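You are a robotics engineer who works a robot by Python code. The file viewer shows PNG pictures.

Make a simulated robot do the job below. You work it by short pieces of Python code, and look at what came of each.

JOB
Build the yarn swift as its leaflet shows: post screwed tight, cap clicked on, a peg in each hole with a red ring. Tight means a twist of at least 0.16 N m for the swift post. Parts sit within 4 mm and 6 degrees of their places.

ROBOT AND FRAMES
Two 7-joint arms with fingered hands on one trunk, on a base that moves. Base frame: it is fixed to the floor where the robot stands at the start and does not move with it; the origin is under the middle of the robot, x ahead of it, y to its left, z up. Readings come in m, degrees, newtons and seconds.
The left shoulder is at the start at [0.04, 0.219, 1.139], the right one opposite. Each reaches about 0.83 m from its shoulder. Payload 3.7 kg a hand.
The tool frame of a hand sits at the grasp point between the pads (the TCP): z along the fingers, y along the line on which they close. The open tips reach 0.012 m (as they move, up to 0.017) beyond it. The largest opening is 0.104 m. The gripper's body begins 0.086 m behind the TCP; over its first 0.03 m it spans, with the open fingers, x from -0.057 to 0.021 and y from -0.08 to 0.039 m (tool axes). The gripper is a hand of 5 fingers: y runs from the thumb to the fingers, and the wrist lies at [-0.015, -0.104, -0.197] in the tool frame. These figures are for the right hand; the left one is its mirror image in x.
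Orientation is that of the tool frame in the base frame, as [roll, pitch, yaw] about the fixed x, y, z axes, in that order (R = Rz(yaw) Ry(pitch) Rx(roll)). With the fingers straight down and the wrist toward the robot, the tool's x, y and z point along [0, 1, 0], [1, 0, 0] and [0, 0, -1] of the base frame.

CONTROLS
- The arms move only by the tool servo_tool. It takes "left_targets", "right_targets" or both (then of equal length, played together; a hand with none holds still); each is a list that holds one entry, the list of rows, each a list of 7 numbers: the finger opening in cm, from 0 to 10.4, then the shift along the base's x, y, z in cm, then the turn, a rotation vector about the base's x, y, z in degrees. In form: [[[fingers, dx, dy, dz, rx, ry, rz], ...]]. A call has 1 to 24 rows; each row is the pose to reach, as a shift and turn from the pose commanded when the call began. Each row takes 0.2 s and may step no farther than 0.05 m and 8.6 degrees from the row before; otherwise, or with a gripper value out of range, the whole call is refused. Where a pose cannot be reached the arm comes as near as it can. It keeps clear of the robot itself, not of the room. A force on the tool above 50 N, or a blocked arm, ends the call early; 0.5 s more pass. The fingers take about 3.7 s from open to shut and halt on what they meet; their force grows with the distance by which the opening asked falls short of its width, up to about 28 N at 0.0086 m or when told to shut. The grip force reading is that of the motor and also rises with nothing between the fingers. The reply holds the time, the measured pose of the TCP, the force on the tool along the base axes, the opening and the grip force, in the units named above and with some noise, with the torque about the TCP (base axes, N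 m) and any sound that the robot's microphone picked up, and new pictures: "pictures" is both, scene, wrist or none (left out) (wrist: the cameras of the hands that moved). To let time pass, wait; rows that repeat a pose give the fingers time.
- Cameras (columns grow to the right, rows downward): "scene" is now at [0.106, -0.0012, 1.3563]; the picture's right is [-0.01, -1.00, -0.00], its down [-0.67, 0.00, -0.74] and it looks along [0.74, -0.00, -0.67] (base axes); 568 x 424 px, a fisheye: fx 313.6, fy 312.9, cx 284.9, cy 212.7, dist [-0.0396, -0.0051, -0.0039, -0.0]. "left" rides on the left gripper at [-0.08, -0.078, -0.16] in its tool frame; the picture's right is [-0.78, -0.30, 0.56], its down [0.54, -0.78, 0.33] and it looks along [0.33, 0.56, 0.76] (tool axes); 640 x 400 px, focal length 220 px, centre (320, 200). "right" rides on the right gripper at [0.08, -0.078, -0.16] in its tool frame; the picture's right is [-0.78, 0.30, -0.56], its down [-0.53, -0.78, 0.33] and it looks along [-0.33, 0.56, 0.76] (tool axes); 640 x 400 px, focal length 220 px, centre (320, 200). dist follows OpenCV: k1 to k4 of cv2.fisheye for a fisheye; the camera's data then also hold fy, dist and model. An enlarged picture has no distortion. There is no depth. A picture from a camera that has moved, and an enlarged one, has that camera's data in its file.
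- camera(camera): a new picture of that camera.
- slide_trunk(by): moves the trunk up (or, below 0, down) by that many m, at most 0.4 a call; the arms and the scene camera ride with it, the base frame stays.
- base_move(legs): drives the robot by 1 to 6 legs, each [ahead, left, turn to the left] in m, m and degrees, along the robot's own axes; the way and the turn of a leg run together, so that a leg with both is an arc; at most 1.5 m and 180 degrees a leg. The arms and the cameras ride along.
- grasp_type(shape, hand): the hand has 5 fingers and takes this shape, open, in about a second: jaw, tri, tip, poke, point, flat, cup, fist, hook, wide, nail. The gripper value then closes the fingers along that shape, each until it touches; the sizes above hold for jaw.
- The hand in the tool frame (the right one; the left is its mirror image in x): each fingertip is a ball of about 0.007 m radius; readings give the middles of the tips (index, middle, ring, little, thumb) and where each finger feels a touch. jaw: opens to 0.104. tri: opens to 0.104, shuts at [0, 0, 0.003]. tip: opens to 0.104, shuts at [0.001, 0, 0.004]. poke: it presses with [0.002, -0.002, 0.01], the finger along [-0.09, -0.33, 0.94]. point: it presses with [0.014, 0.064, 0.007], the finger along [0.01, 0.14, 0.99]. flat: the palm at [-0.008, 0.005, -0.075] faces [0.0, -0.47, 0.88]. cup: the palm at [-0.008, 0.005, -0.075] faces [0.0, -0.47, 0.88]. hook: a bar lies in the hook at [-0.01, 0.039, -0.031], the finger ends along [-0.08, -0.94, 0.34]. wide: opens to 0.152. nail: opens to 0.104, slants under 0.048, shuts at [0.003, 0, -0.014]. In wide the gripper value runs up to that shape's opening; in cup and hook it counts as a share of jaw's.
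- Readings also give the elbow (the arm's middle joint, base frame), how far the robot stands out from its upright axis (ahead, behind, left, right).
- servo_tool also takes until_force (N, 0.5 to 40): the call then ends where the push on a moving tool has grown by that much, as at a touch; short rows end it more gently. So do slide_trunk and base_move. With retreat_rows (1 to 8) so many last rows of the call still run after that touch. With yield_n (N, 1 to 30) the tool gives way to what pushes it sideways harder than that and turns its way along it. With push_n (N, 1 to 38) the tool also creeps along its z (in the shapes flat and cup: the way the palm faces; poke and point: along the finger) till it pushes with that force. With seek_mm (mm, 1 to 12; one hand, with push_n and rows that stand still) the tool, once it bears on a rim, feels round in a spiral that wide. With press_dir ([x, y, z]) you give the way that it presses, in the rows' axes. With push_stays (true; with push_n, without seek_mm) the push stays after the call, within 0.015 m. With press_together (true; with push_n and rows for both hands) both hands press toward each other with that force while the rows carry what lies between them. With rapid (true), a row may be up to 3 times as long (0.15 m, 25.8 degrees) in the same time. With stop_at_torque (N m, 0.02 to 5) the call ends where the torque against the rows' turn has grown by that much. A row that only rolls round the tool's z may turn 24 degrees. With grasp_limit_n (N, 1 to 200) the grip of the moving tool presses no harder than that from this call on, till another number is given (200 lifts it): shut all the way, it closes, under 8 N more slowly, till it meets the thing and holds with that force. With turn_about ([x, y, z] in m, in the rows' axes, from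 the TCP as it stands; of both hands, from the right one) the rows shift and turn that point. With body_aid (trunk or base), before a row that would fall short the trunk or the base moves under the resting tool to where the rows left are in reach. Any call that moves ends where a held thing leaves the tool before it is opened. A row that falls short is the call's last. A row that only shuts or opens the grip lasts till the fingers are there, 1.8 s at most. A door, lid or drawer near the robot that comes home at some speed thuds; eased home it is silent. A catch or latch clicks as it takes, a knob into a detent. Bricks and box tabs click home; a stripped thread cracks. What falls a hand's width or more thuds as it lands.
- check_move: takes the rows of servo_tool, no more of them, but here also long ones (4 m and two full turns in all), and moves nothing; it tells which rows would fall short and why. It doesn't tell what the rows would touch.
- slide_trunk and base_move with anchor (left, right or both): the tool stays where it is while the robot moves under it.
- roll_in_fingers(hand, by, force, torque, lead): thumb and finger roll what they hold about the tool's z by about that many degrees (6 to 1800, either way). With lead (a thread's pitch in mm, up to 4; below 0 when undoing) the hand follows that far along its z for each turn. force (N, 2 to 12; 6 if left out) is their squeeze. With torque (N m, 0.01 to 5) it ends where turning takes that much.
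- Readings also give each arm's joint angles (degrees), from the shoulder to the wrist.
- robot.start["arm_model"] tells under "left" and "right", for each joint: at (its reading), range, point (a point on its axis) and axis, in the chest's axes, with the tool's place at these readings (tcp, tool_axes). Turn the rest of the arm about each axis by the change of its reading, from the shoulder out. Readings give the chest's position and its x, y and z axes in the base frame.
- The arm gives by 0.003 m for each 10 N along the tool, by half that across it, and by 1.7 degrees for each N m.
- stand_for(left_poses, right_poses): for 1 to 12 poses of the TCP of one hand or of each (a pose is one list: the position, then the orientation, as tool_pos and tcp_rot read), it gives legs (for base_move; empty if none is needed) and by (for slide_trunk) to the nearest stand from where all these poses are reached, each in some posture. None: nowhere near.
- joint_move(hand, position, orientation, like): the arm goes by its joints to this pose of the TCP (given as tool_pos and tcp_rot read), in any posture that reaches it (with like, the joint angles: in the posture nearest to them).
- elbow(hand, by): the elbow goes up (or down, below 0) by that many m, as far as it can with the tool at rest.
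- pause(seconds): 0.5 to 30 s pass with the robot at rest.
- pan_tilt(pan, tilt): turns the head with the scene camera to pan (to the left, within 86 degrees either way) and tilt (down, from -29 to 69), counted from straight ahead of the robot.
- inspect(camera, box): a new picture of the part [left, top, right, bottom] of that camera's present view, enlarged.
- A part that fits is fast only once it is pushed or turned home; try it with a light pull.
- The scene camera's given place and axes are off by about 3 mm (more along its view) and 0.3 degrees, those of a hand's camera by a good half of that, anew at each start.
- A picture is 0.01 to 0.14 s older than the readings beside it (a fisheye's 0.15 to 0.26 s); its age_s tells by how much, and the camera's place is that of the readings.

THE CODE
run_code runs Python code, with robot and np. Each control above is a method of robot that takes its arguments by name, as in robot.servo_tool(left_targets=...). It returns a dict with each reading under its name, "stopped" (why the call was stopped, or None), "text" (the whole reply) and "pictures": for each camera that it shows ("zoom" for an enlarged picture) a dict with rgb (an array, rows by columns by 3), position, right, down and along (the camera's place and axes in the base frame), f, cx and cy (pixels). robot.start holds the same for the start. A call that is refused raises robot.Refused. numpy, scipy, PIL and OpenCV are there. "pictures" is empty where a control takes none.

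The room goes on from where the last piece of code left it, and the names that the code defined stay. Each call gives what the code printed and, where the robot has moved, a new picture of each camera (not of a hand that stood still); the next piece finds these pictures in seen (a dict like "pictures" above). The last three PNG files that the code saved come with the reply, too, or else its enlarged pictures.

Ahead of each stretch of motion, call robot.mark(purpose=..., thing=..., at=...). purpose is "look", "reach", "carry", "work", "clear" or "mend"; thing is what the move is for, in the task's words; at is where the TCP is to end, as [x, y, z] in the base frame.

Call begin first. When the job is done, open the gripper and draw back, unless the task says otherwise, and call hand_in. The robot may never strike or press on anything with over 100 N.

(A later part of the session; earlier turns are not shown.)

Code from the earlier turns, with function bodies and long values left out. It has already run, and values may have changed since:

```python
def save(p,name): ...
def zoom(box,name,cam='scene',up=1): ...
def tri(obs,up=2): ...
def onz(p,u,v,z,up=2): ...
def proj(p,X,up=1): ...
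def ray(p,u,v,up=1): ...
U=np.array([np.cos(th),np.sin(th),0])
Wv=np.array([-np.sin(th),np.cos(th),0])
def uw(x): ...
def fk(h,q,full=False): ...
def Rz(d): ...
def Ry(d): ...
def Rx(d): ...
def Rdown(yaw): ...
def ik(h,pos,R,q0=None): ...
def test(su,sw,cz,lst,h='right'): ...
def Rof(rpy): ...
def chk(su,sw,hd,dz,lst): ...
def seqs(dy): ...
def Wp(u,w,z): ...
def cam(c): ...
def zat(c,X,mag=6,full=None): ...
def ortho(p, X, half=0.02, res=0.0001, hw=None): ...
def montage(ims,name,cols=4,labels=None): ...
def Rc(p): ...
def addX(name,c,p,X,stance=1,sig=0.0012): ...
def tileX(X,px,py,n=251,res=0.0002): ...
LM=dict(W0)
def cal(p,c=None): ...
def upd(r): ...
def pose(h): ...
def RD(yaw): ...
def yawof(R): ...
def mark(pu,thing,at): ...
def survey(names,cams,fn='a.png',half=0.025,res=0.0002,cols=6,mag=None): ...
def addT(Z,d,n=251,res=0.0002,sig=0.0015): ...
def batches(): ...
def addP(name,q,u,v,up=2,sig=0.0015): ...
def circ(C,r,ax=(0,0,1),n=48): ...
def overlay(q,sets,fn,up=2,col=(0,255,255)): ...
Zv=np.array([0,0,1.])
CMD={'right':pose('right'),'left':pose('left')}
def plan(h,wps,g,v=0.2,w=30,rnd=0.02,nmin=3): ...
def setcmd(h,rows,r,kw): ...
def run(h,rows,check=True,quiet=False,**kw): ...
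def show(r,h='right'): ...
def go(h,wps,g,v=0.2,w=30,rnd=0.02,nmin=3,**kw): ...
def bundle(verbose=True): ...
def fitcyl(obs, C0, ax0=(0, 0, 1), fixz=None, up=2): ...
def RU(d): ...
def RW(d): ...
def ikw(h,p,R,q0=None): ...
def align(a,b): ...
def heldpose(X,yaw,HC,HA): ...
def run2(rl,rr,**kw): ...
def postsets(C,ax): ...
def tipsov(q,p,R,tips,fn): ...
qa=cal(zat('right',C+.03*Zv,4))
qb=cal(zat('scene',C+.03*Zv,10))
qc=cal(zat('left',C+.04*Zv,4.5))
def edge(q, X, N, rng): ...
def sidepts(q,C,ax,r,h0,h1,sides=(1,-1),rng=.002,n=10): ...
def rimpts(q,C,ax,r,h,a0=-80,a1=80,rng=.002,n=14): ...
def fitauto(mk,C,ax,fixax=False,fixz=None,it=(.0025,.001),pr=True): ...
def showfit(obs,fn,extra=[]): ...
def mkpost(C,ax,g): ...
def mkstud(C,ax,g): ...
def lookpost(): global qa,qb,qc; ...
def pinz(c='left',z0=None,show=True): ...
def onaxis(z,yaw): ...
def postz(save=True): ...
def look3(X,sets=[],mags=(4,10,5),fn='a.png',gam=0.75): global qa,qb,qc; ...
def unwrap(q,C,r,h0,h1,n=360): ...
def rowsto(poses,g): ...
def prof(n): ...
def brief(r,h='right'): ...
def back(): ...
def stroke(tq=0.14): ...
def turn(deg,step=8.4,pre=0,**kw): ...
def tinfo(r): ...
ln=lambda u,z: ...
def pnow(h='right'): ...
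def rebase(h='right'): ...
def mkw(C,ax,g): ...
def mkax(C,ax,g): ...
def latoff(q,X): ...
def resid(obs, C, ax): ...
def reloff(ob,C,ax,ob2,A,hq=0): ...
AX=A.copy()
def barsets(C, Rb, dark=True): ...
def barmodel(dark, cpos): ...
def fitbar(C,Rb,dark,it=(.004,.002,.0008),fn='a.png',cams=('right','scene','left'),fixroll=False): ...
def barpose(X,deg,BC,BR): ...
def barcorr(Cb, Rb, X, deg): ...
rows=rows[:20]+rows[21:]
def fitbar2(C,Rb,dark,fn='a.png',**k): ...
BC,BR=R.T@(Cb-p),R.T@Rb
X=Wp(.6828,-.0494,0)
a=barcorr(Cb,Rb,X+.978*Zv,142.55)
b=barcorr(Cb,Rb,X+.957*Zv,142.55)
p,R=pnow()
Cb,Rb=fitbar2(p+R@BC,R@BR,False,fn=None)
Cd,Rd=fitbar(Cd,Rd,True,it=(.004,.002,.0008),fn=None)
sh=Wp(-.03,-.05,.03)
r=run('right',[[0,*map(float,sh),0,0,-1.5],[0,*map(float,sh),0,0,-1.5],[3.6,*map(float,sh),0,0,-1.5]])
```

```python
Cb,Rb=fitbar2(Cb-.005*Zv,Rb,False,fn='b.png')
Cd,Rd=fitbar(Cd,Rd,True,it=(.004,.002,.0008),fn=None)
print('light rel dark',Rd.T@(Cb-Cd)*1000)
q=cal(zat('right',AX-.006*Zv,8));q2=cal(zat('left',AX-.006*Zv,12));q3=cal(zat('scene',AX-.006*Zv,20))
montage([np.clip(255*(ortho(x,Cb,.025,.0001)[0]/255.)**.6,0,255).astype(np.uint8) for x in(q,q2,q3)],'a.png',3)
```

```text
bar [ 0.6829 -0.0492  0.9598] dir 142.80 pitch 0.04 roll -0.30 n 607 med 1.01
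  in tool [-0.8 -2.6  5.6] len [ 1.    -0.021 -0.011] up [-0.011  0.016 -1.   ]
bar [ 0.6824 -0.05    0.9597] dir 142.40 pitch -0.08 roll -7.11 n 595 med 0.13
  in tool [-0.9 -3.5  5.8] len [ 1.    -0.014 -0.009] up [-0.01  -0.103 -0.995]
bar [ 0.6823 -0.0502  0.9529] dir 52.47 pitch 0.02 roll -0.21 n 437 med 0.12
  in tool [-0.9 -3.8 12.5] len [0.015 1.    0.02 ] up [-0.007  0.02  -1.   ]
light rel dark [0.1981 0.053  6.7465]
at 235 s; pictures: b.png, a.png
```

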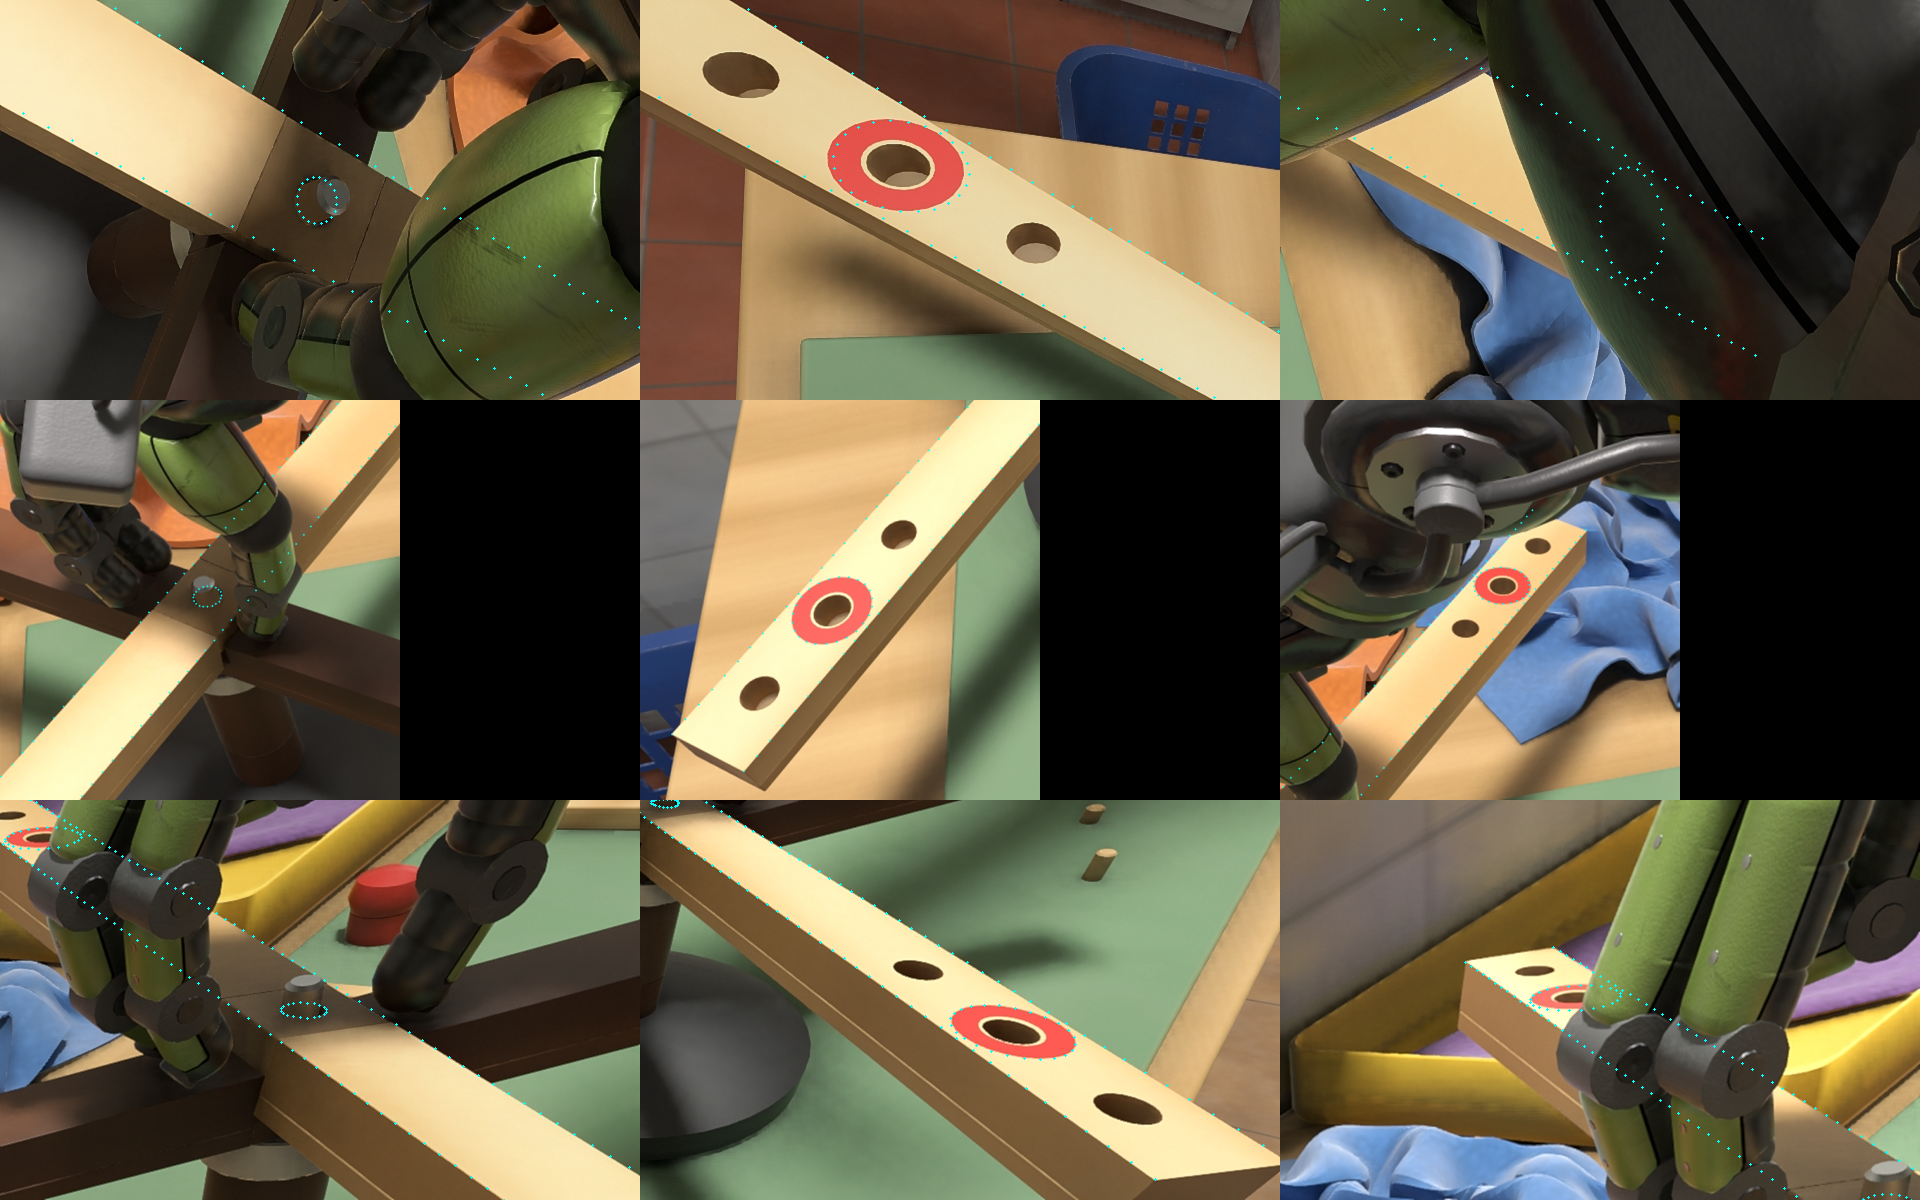

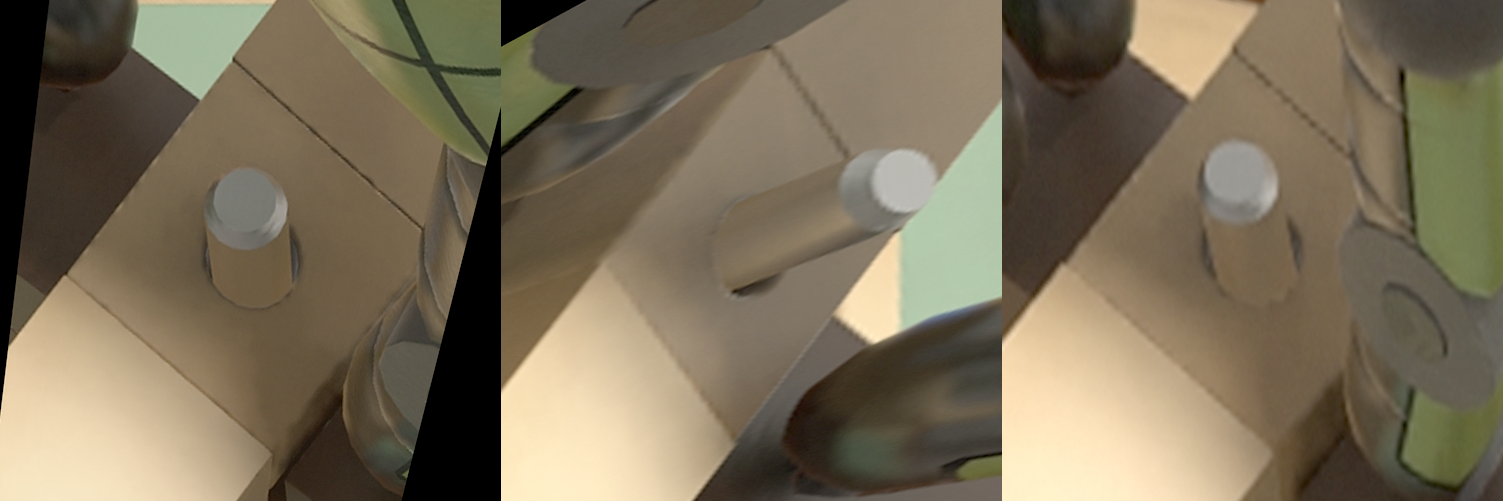

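```python
p,R=CMD['right'];R2=R@Rx(2.0);ydir=Rd[:,0]*[1,1,0]
mark('work','light arm',p-.002*Zv+.003*ydir)
rows=rowsto([(p-.0008*Zv,R@Rx(1.2)),(p-.0022*Zv,R2),(p-.003*Zv+.001*ydir,R2),(p-.003*Zv+.0022*ydir,R2),(p-.003*Zv+.003*ydir,R2),(p-.003*Zv+.003*ydir,R2)],3.6)
r=run('right',rows)
look3(AX-.01*Zv,[],mags=(5,12,8),gam=.6)
```

```text
t 235.9 right uw [ 0.6853 -0.0456  0.9644] yaw 51.5 rot [-179.1, 0.3, 161.8] F(uw) [-1.6 -0.2  4.3] T(uw) [ 0.058  0.042 -0.04 ] grip 0.0356 0.0 stopped: None
   q [99.6, 18.2, -97.1, 94.0, -98.4, 52.6, -150.5] elbow [ 0.535 -0.412  1.184] chest z 1.1355
    ['right_touch: [[0.0095, 0.0247, 0.0124], -, -, -, [0.0039, -0.0305, 0.0117]]', "right joints allow a turn about the tool's z of: [140.0, -10.0]"]
   meas-cmd right [-0.5  0.5  2.9] [-0.   0.3  0.1]
at 236 s; pictures: scene, a.png
```

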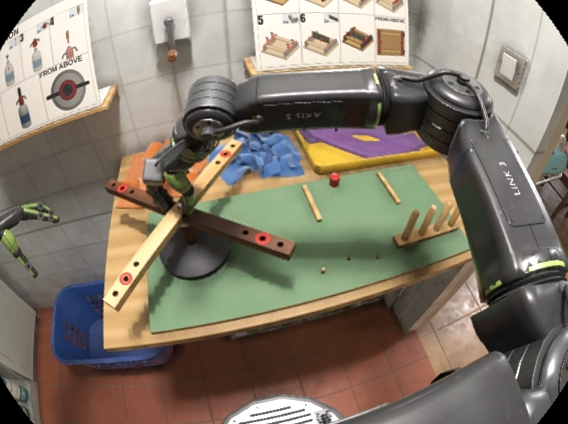

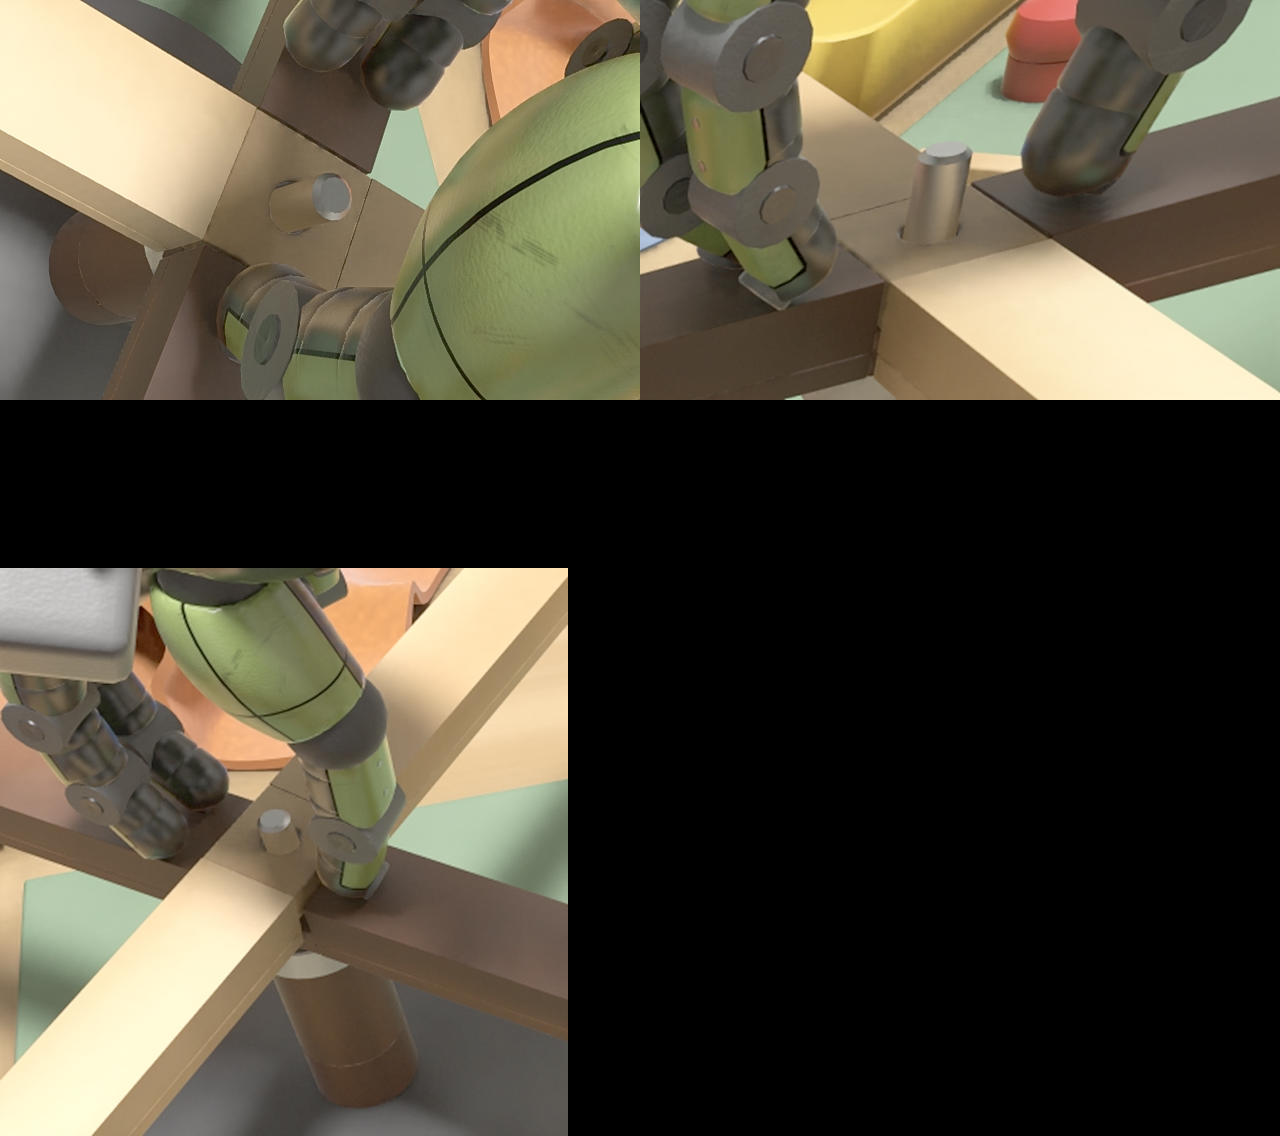

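```python
p,R=CMD['right'];cp=LM['cap']
mark('reach','cap',cp-.008*Zv)
r=go('right',[(p+.042*Zv,R),(Wp(.745,-.26,1.0),RD(18)),(cp+.06*Zv+.004*Wv,RD(0)),(cp+.022*Zv,RD(0))],3.6,v=0.17,w=30,rnd=.012)
Cb,Rb=fitbar2(AX-.014*Zv,Rz(142.4-90)@np.array([Wv,-U,Zv]).T,False,fn=None,cams=('scene','left'))
Cd,Rd=fitbar(Cd,Rd,True,it=(.004,.002,.0008),fn=None,cams=('scene','left'))
look3(AX-.02*Zv,[],mags=(5,12,7),gam=.7,fn='b.png')
look3(cp-.01*Zv,[circ(cp,.012),circ(cp-.025*Zv,.012)],mags=(7,16,16),gam=.7)
```

```text
t 239.7 right uw [ 0.7902 -0.3903  0.8797] yaw 0.2 rot [-179.8, 0.0, 110.5] F(uw) [0.9 0.  0. ] T(uw) [ 0.015 -0.016  0.   ] grip 0.0356 0.1 stopped: None
   q [92.9, 50.9, -104.8, 89.3, -116.4, 50.2, -129.5] elbow [ 0.447 -0.567  1.142] chest z 1.1352
    ["right joints allow a turn about the tool's z of: [120.0, -20.0]"]
   meas-cmd right [-0.8  1.1  0.5] [-0.1  0.2  0.2]
bar [ 0.6831 -0.0498  0.9526] dir 141.78 pitch -0.07 roll -0.00 n 465 med 0.1
  in tool [ 342.7 -106.1  -72.5] len [ 0.621 -0.784  0.002] up [-0.001 -0.004 -1.   ]
bar [ 0.683  -0.0497  0.9526] dir 141.78 pitch -0.07 roll 0.07 n 474 med 0.08
  in tool [ 342.7 -106.1  -72.5] len [ 0.621 -0.784  0.002] up [ 0.    -0.003 -1.   ]
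bar [ 0.6827 -0.0498  0.9529] dir 52.03 pitch 0.03 roll -0.39 n 364 med 0.07
  in tool [ 342.6 -106.4  -72.9] len [ 0.786  0.618 -0.003] up [ 0.002 -0.008 -1.   ]
at 240 s; pictures: scene, right, b.png, a.png
```

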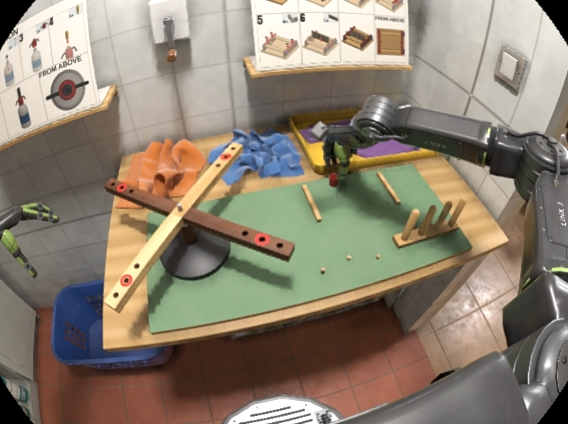

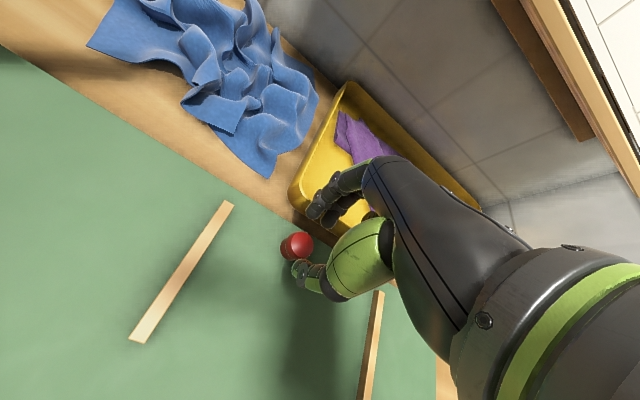

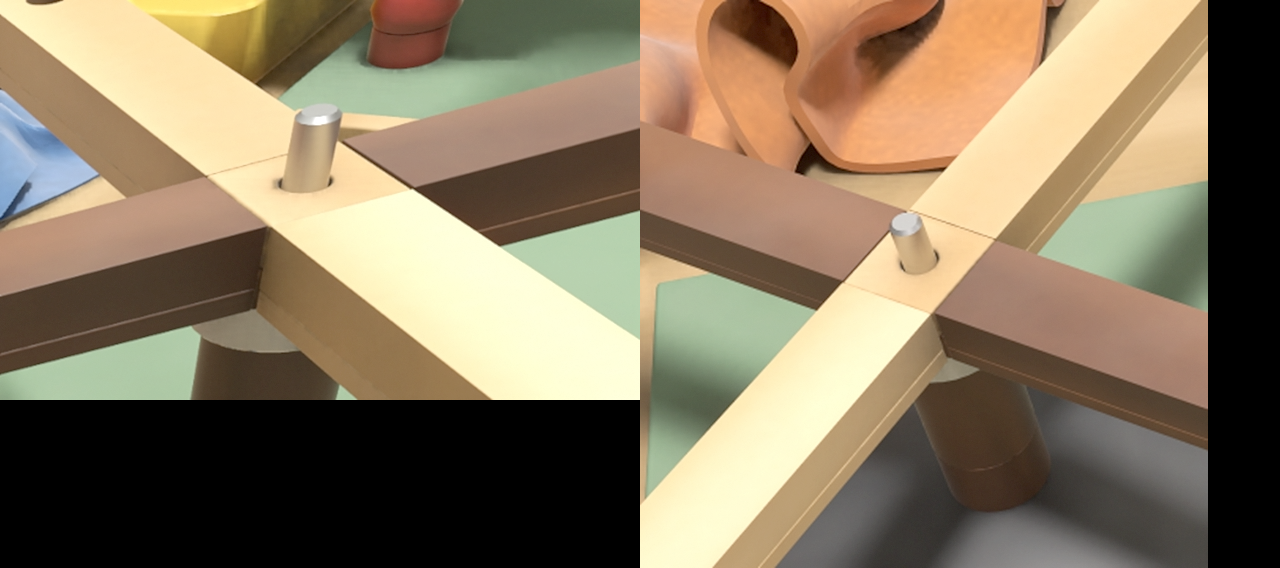

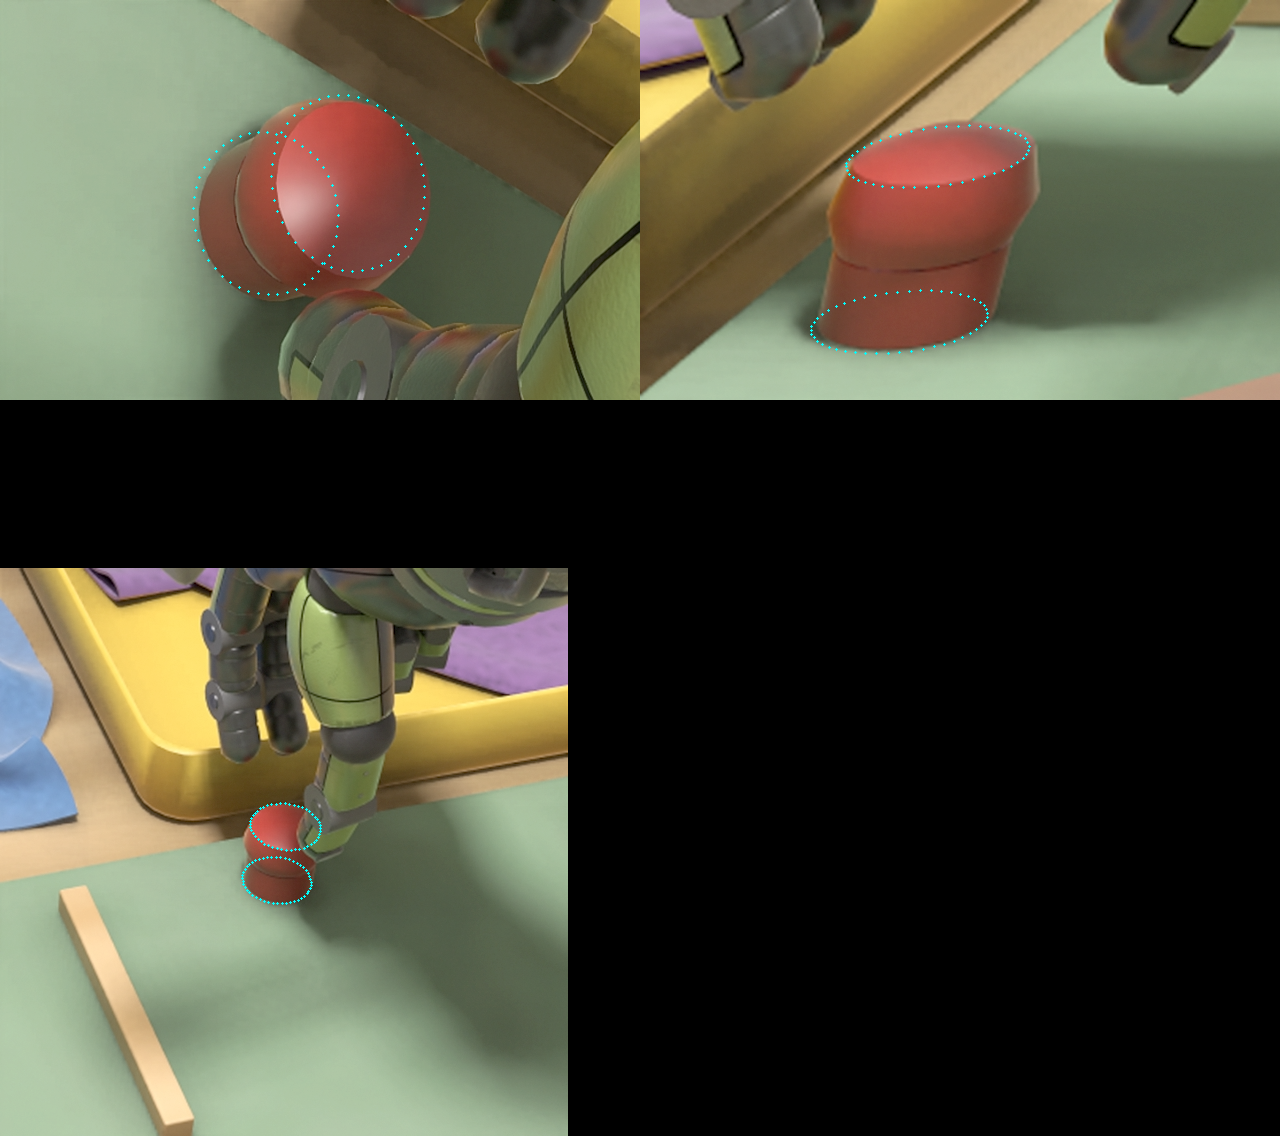

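```python
cp=LM['cap']+Wp(-.0007,0,0)
tg=np.array([cp[0],cp[1],0.8457])+Wp(-.0008,-.0005,0)
r=go('right',[(tg,RD(0))],3.6,v=0.05,quiet=True)
r=run('right',[[0,0,0,0,0,0,0]]*3,grasp_limit_n=9);print(r['right_fingertips'])
def capsets(C,ax):return [circ(C,.012,ax),circ(C+.025*ax,.012,ax)]
def mkcap(C,ax,g):
    o=[rimpts(qa,C,ax,.012,.025,-170,170,g,24),rimpts(qa,C,ax,.012,0,-50,20,g,8)]
    if qc is not None:o+=[rimpts(qc,C,ax,.012,.025,-170,170,g,24),rimpts(qc,C,ax,.012,0,-60,60,g)]
    return o
C=cp-.025*Zv
look3(cp-.01*Zv,capsets(C,Zv),mags=(6,16,14),gam=.7)
C,ax,ob=fitauto(mkcap,C,Zv);p,R=pnow();HC,HA=R.T@(C-p),R.T@ax;print(HC*1000,HA)
```

```text
meas-cmd right [-0.8  0.2  0.8] [-0.1  0.2  0.2]
t 243.2 right uw [ 0.7889 -0.392   0.8463] yaw 0.2 rot [-179.8, 0.0, 110.5] F(uw) [ 0.1 -0.4  1. ] T(uw) [-0.02  -0.025  0.   ] grip 0.015 9.0 stopped: None
   q [90.7, 50.0, -107.8, 88.1, -119.4, 46.1, -126.5] elbow [ 0.451 -0.564  1.129] chest z 1.1348
    ['left_mean force: [0.06, 0.0, 0.02]', 'right_mean force: [0.06, -0.18, 0.04]', 'right_touch: [[0.0072, 0.0091, 0.0036], [-0.0083, 0.011, 0.0026], -, -, [-0.001, -0.0114, 0.0018]]', "right joints allow a turn about the tool's z of: [120.0, -20.0]"]
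   meas-cmd right [-0.6 -0.1  0.6] [-0.1  0.2  0.2]
[[0.0095, 0.0128, 0.0037], [-0.0093, 0.0148, 0.0033], [-0.0257, -0.0072, -0.0625], [-0.0353, -0.0076, -0.0674], [0.0, -0.0159, 0.003]]
fit [ 0.7888 -0.392   0.8327] tilt uw deg [-0.28 -0.26] n 64 med res 0.17 out 6
[ 0.1122  0.5561 13.4149] [-0.0076 -0.0082 -0.9999]
at 243 s; pictures: scene, right, a.png
```

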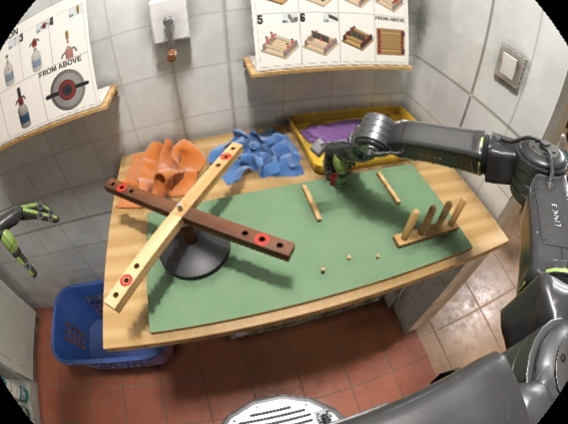

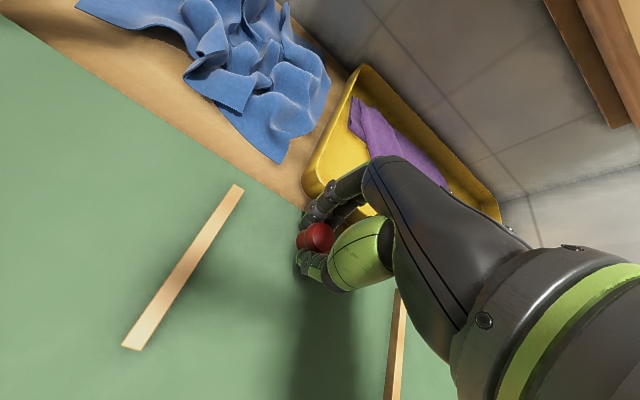

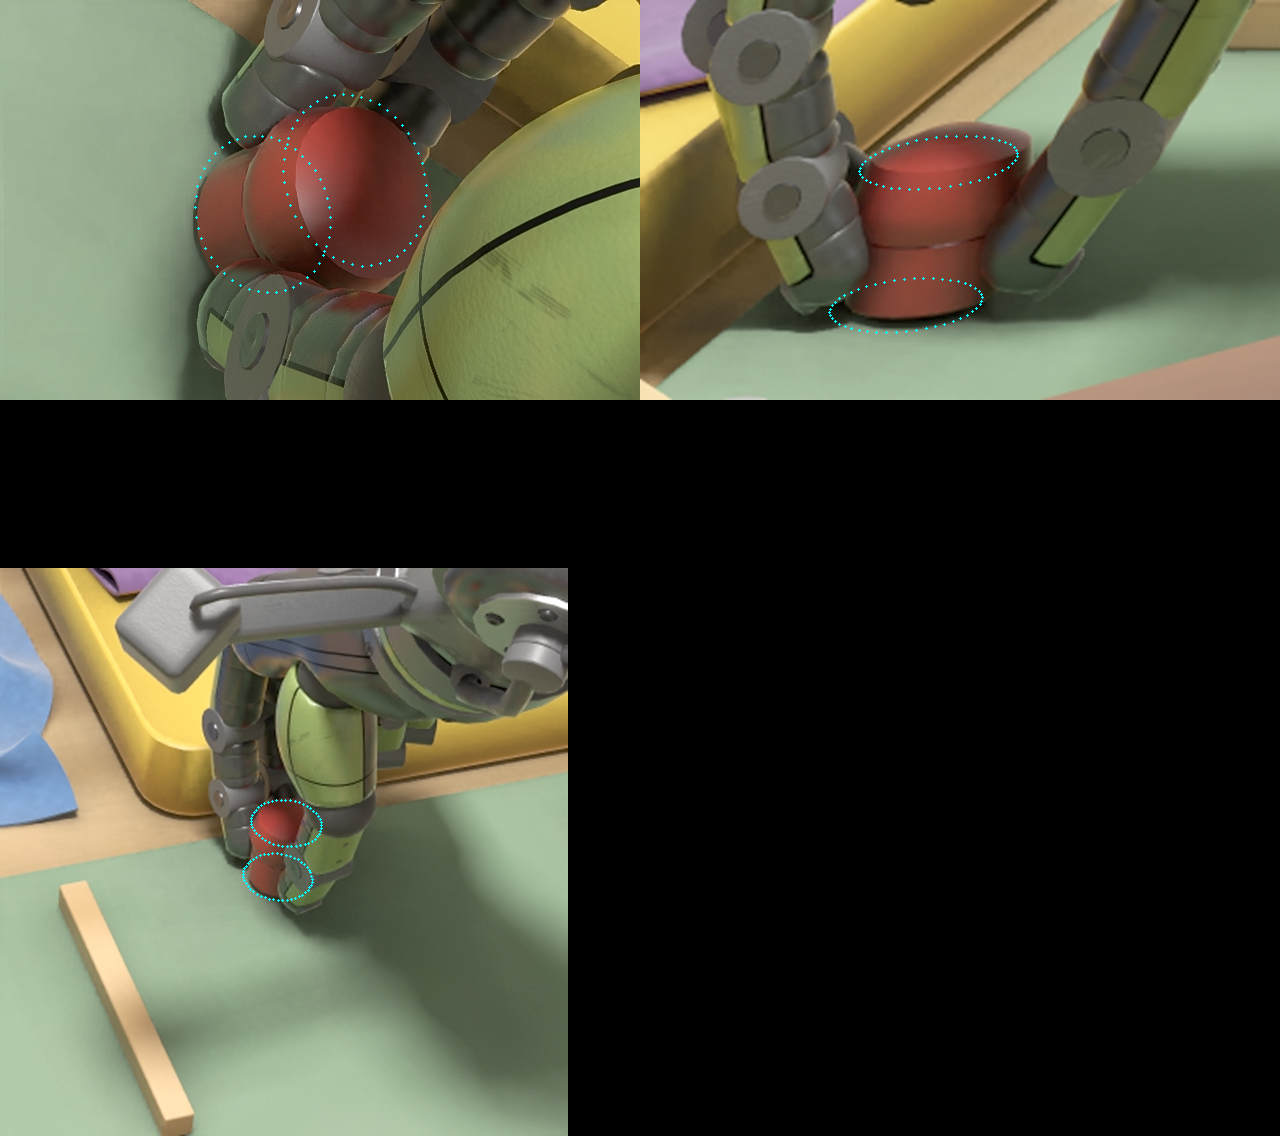

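```python
HC=np.array([0,0.0,.0125]);HA=np.array([0,-.01,-1.])
tp,tR=heldpose(AX+.007*Zv,12,HC,HA);p,R=CMD['right']
mark('carry','cap',tp-.02*Zv)
rows=plan('right',[(p+.04*Zv,R),(Wp(.765,-.32,.99),RD(3)),(Wp(.745,-.25,1.003),RD(5)),(tp+.017*Zv-.015*Wv,tR),(tp+.008*Zv,tR)],0,v=0.17,rnd=.012)[:-1]
rows+=rowsto([(tp+.0045*Zv,tR),(tp+.002*Zv,tR),(tp+.0005*Zv,tR),(tp,tR)],0);print(len(rows))
r=run('right',rows);print(r['right_fingertips'])
p,R=pnow();C,ax=p+R@HC,R@HA;print(uw(p-CMD['right'][0])*1000)
look3(C,capsets(C,ax)+[circ(AX,.003),circ(AX-.014*Zv,.0047)],mags=(6,14,8),gam=.7)
C,ax,ob=fitauto(mkcap,C,ax)
def mkax(C,ax,g):return [sidepts(qa,C,ax,.004,-.013,-.008,rng=g,n=5),sidepts(qc,C,ax,.004,-.012,-.002,rng=g),sidepts(qb,C,ax,.004,-.013,-.008,rng=g,n=5)]
A,_,ob2=fitauto(mkax,AX,Zv,True,AX[2],it=(.002,.001))
d=reloff(ob,C,ax,ob2,A);showfit(ob+ob2,'b.png')
```

```text
20
t 248.0 right uw [ 0.682  -0.0493  0.9861] yaw 12.0 rot [-179.3, -0.3, 122.3] F(uw) [-0.4  0.3 -0.2] T(uw) [-0.012  0.026 -0.02 ] grip 0.0165 8.6 stopped: None
   q [105.5, 11.6, -98.3, 98.1, -111.6, 73.5, -100.1] elbow [ 0.536 -0.376  1.215] chest z 1.1343
    ['right_touch: [[0.0062, 0.007, 0.0034], [-0.0079, 0.0102, 0.0017], -, -, [-0.0008, -0.0129, 0.0022]]', "right joints allow a turn about the tool's z of: [100.0, -50.0]"]
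   meas-cmd right [-1.5  0.4  0.4] [0.2 0.3 0. ]
[[0.009, 0.0115, 0.0039], [-0.0088, 0.0154, 0.0032], [-0.0249, -0.0033, -0.0657], [-0.0367, -0.0062, -0.0704], [0.0008, -0.017, 0.0033]]
[-0.6494 -0.0918  0.1016]
fit [ 0.6819 -0.0498  0.974 ] tilt uw deg [0.84 0.28] n 58 med res 0.26 out 6
fit [ 0.6833 -0.0497  0.9662] tilt uw deg [-0. -0.] n 33 med res 0.03 out 5
right dir [0.55 0.83] off -0.97
left dir [0.93 0.36] off -1.01
offset uw mm [-0.8508 -0.6019  0.    ]
at 248 s; pictures: scene, right, a.png, b.png
```

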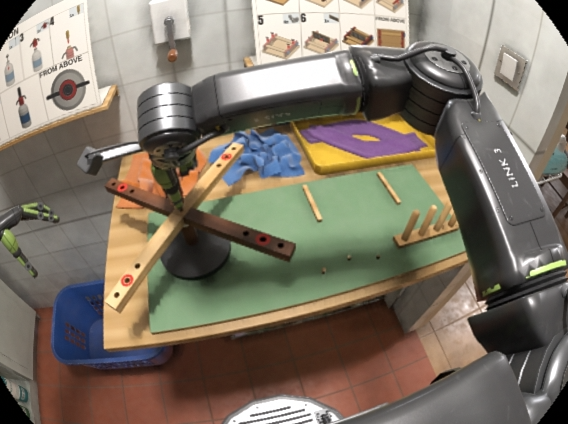

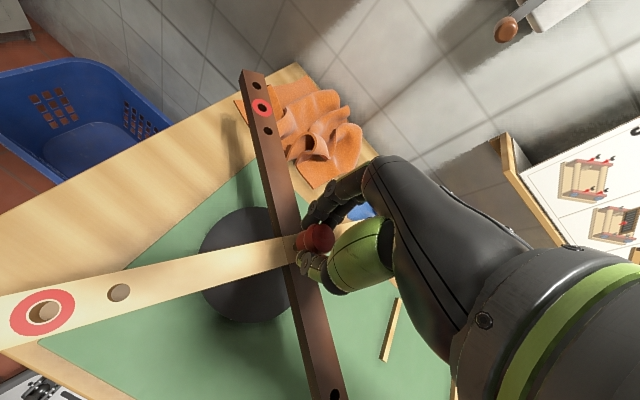

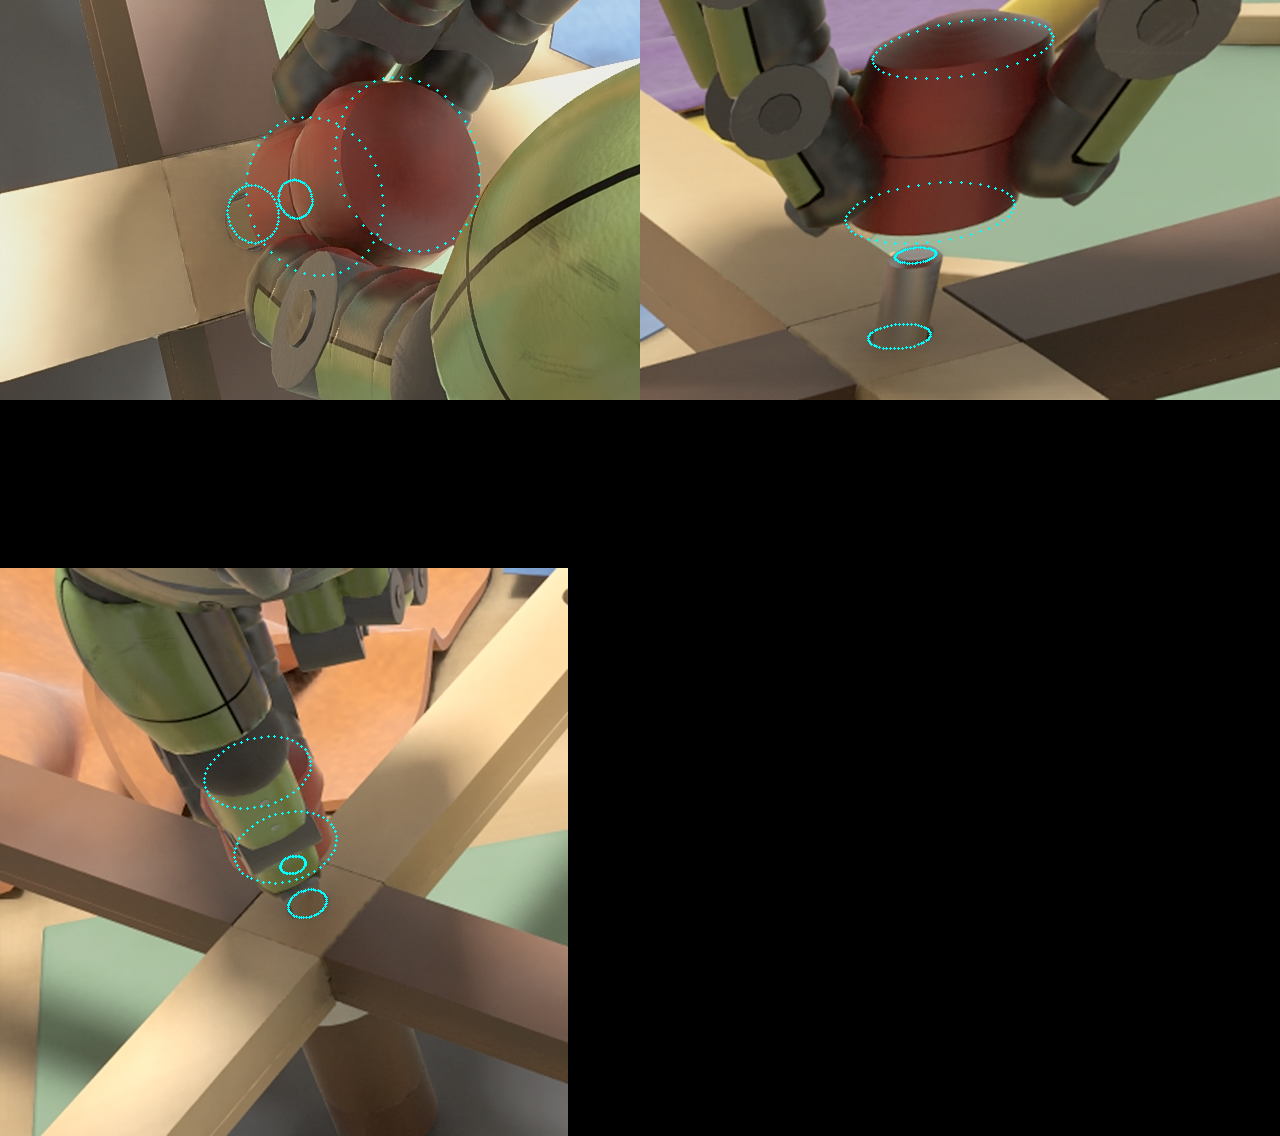

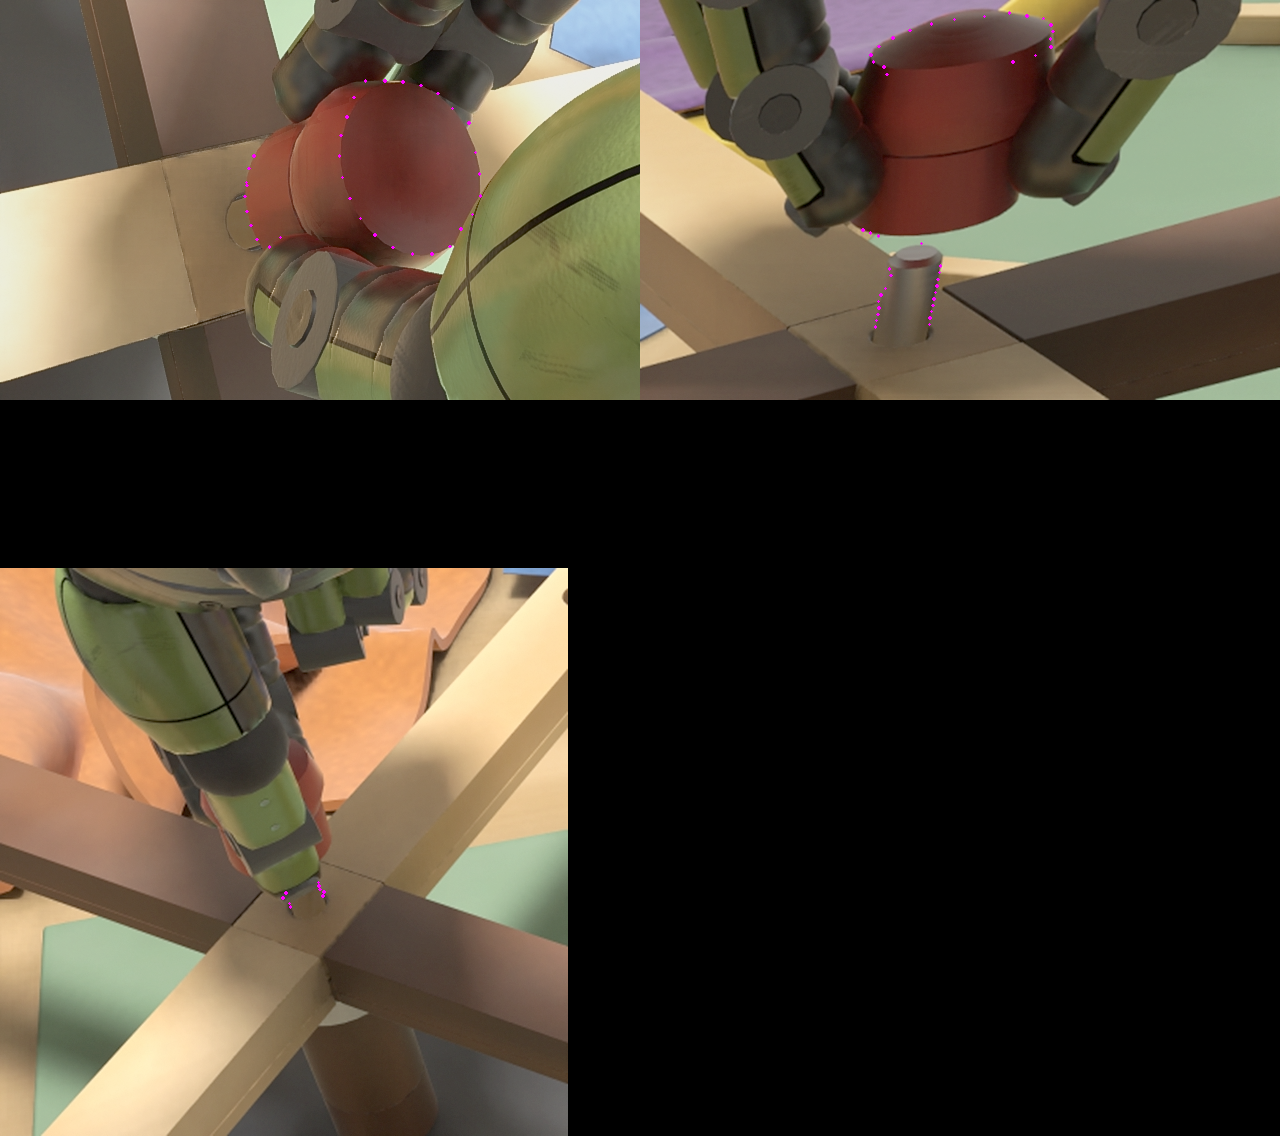

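```python
p,R=pnow();HC,HA=R.T@(C-p),R.T@ax
p,R=CMD['right'];sh=Wp(.0012,.0002,0);R2=RW(-.6)@R
r=go('right',[(p+sh-.004*Zv,R2),(p+sh-.026*Zv,R2)],0,v=0.013,w=3,rnd=0,until_force=6);print(r['right_fingertips'])
p,R=pnow();C,ax=p+R@HC,R@HA
look3(C+.005*Zv,capsets(C,ax),mags=(6,14,8),gam=.7)
C,ax,ob=fitauto(mkcap,C,ax)
```

```text
t 250.8 right uw [ 0.6843 -0.0486  0.9662] yaw 12.1 rot [-179.9, 0.3, 122.4] F(uw) [-2.3  1.7  1.1] T(uw) [0.022 0.002 0.   ] grip 0.0173 8.8 stopped: stopped in row 11 (right hand): the force on the tool changed by as much as was asked; the commanded pose now lies on the row's line, as far along as the tool got
   q [103.8, 11.2, -100.2, 98.6, -114.8, 72.5, -98.2] elbow [ 0.539 -0.375  1.206] chest z 1.1343
    ['right_touch: [[0.0062, 0.0079, 0.0038], [-0.0081, 0.01, 0.0034], -, -, [-0.0015, -0.0116, 0.0026]]', "right joints allow a turn about the tool's z of: [100.0, -50.0]", "stopped in row 11 (right hand): the force on the tool changed by as much as was asked; the commanded pose now lies on the row's line, as far along as the tool got"]
[[0.009, 0.0115, 0.0039], [-0.0086, 0.0152, 0.003], [-0.0249, -0.0033, -0.0657], [-0.0367, -0.0062, -0.0704], [0.0008, -0.017, 0.0033]]
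fit [ 0.6844 -0.0506  0.954 ] tilt uw deg [0.16 1.72] n 58 med res 0.15 out 6
at 251 s; pictures: scene, right, a.png
```

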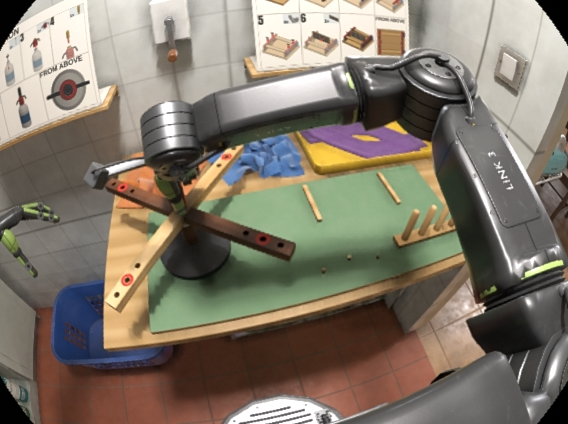

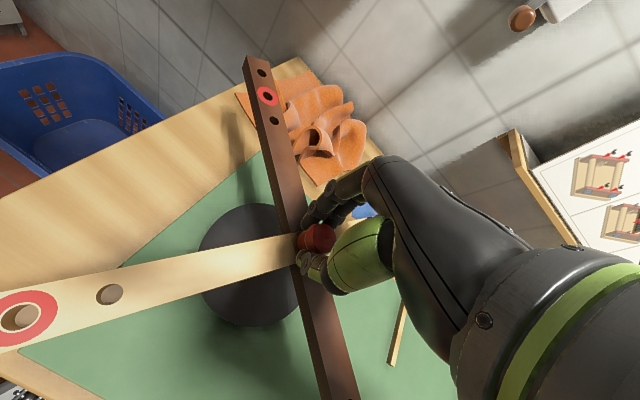

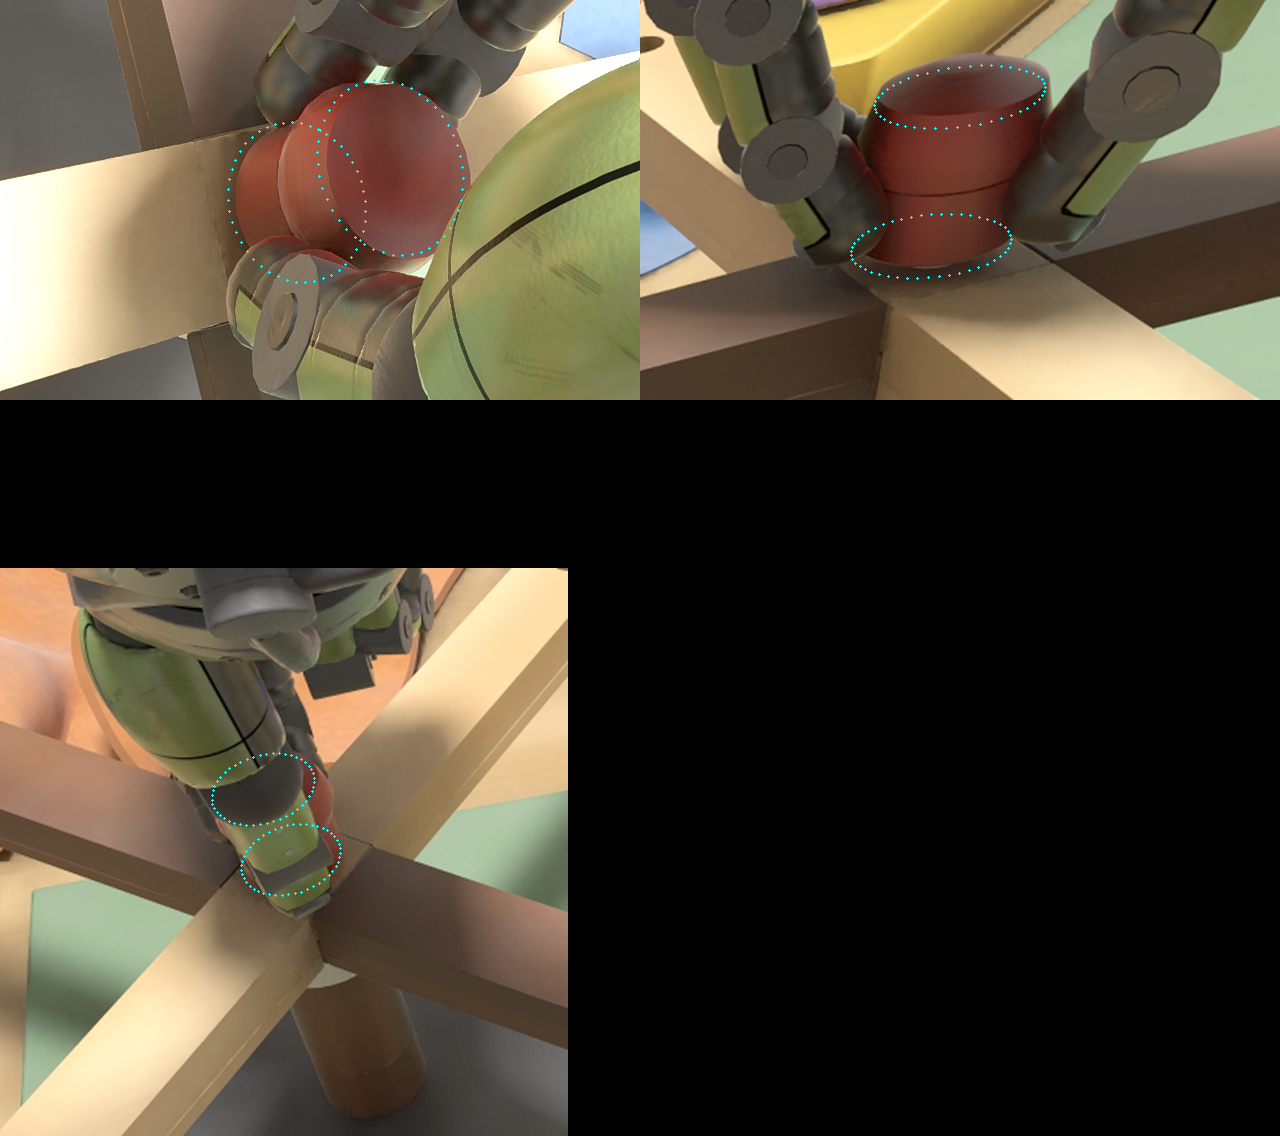

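```python
rebase();OFF=np.array([0,-0.0003,0])
mark('work','cap',onaxis(.99,12)[0])
rows=[[3.4,0,0,0,0,0,0]]+plan('right',[onaxis(.999,12)],3.4,v=0.05)
rows.append([0]+rows[-1][1:])
r=run('right',rows);print(r['right_fingertips'])
C=AX-.011*Zv
look3(C+.022*Zv,capsets(C,Zv),mags=(6,14,7),gam=.7)
C,ax,ob=fitauto(lambda C,ax,g:[rimpts(qc,C,ax,.012,0,-70,70,g),rimpts(qb,C,ax,.012,0,-70,70,g)],C,Zv,True);print(uw(pnow()[0]))
```

```text
t 255.0 right uw [ 0.6834 -0.0509  0.9981] yaw 11.9 rot [179.7, -0.2, 122.2] F(uw) [ 0.6 -0.7 -0.2] T(uw) [ 0.019 -0.007  0.   ] grip 0.0 3.6 stopped: None
   q [106.6, 11.9, -97.6, 98.5, -111.2, 74.2, -100.3] elbow [ 0.535 -0.378  1.224] chest z 1.1343
    ["right joints allow a turn about the tool's z of: [100.0, -50.0]"]
   meas-cmd right [-0.2 -1.4 -0.9] [ 0.3 -0.1 -0.1]
[[0.0078, 0.0029, 0.0036], [-0.0087, 0.0026, 0.0029], [-0.0248, -0.0073, -0.0557], [-0.0357, -0.0072, -0.0609], [0.0004, -0.0055, 0.0023]]
fit [ 0.6834 -0.0499  0.9561] tilt uw deg [-0.  0.] n 31 med res 0.04 out 2
[ 0.6827 -0.0514  0.9996]
at 255 s; pictures: scene, right, a.png
```

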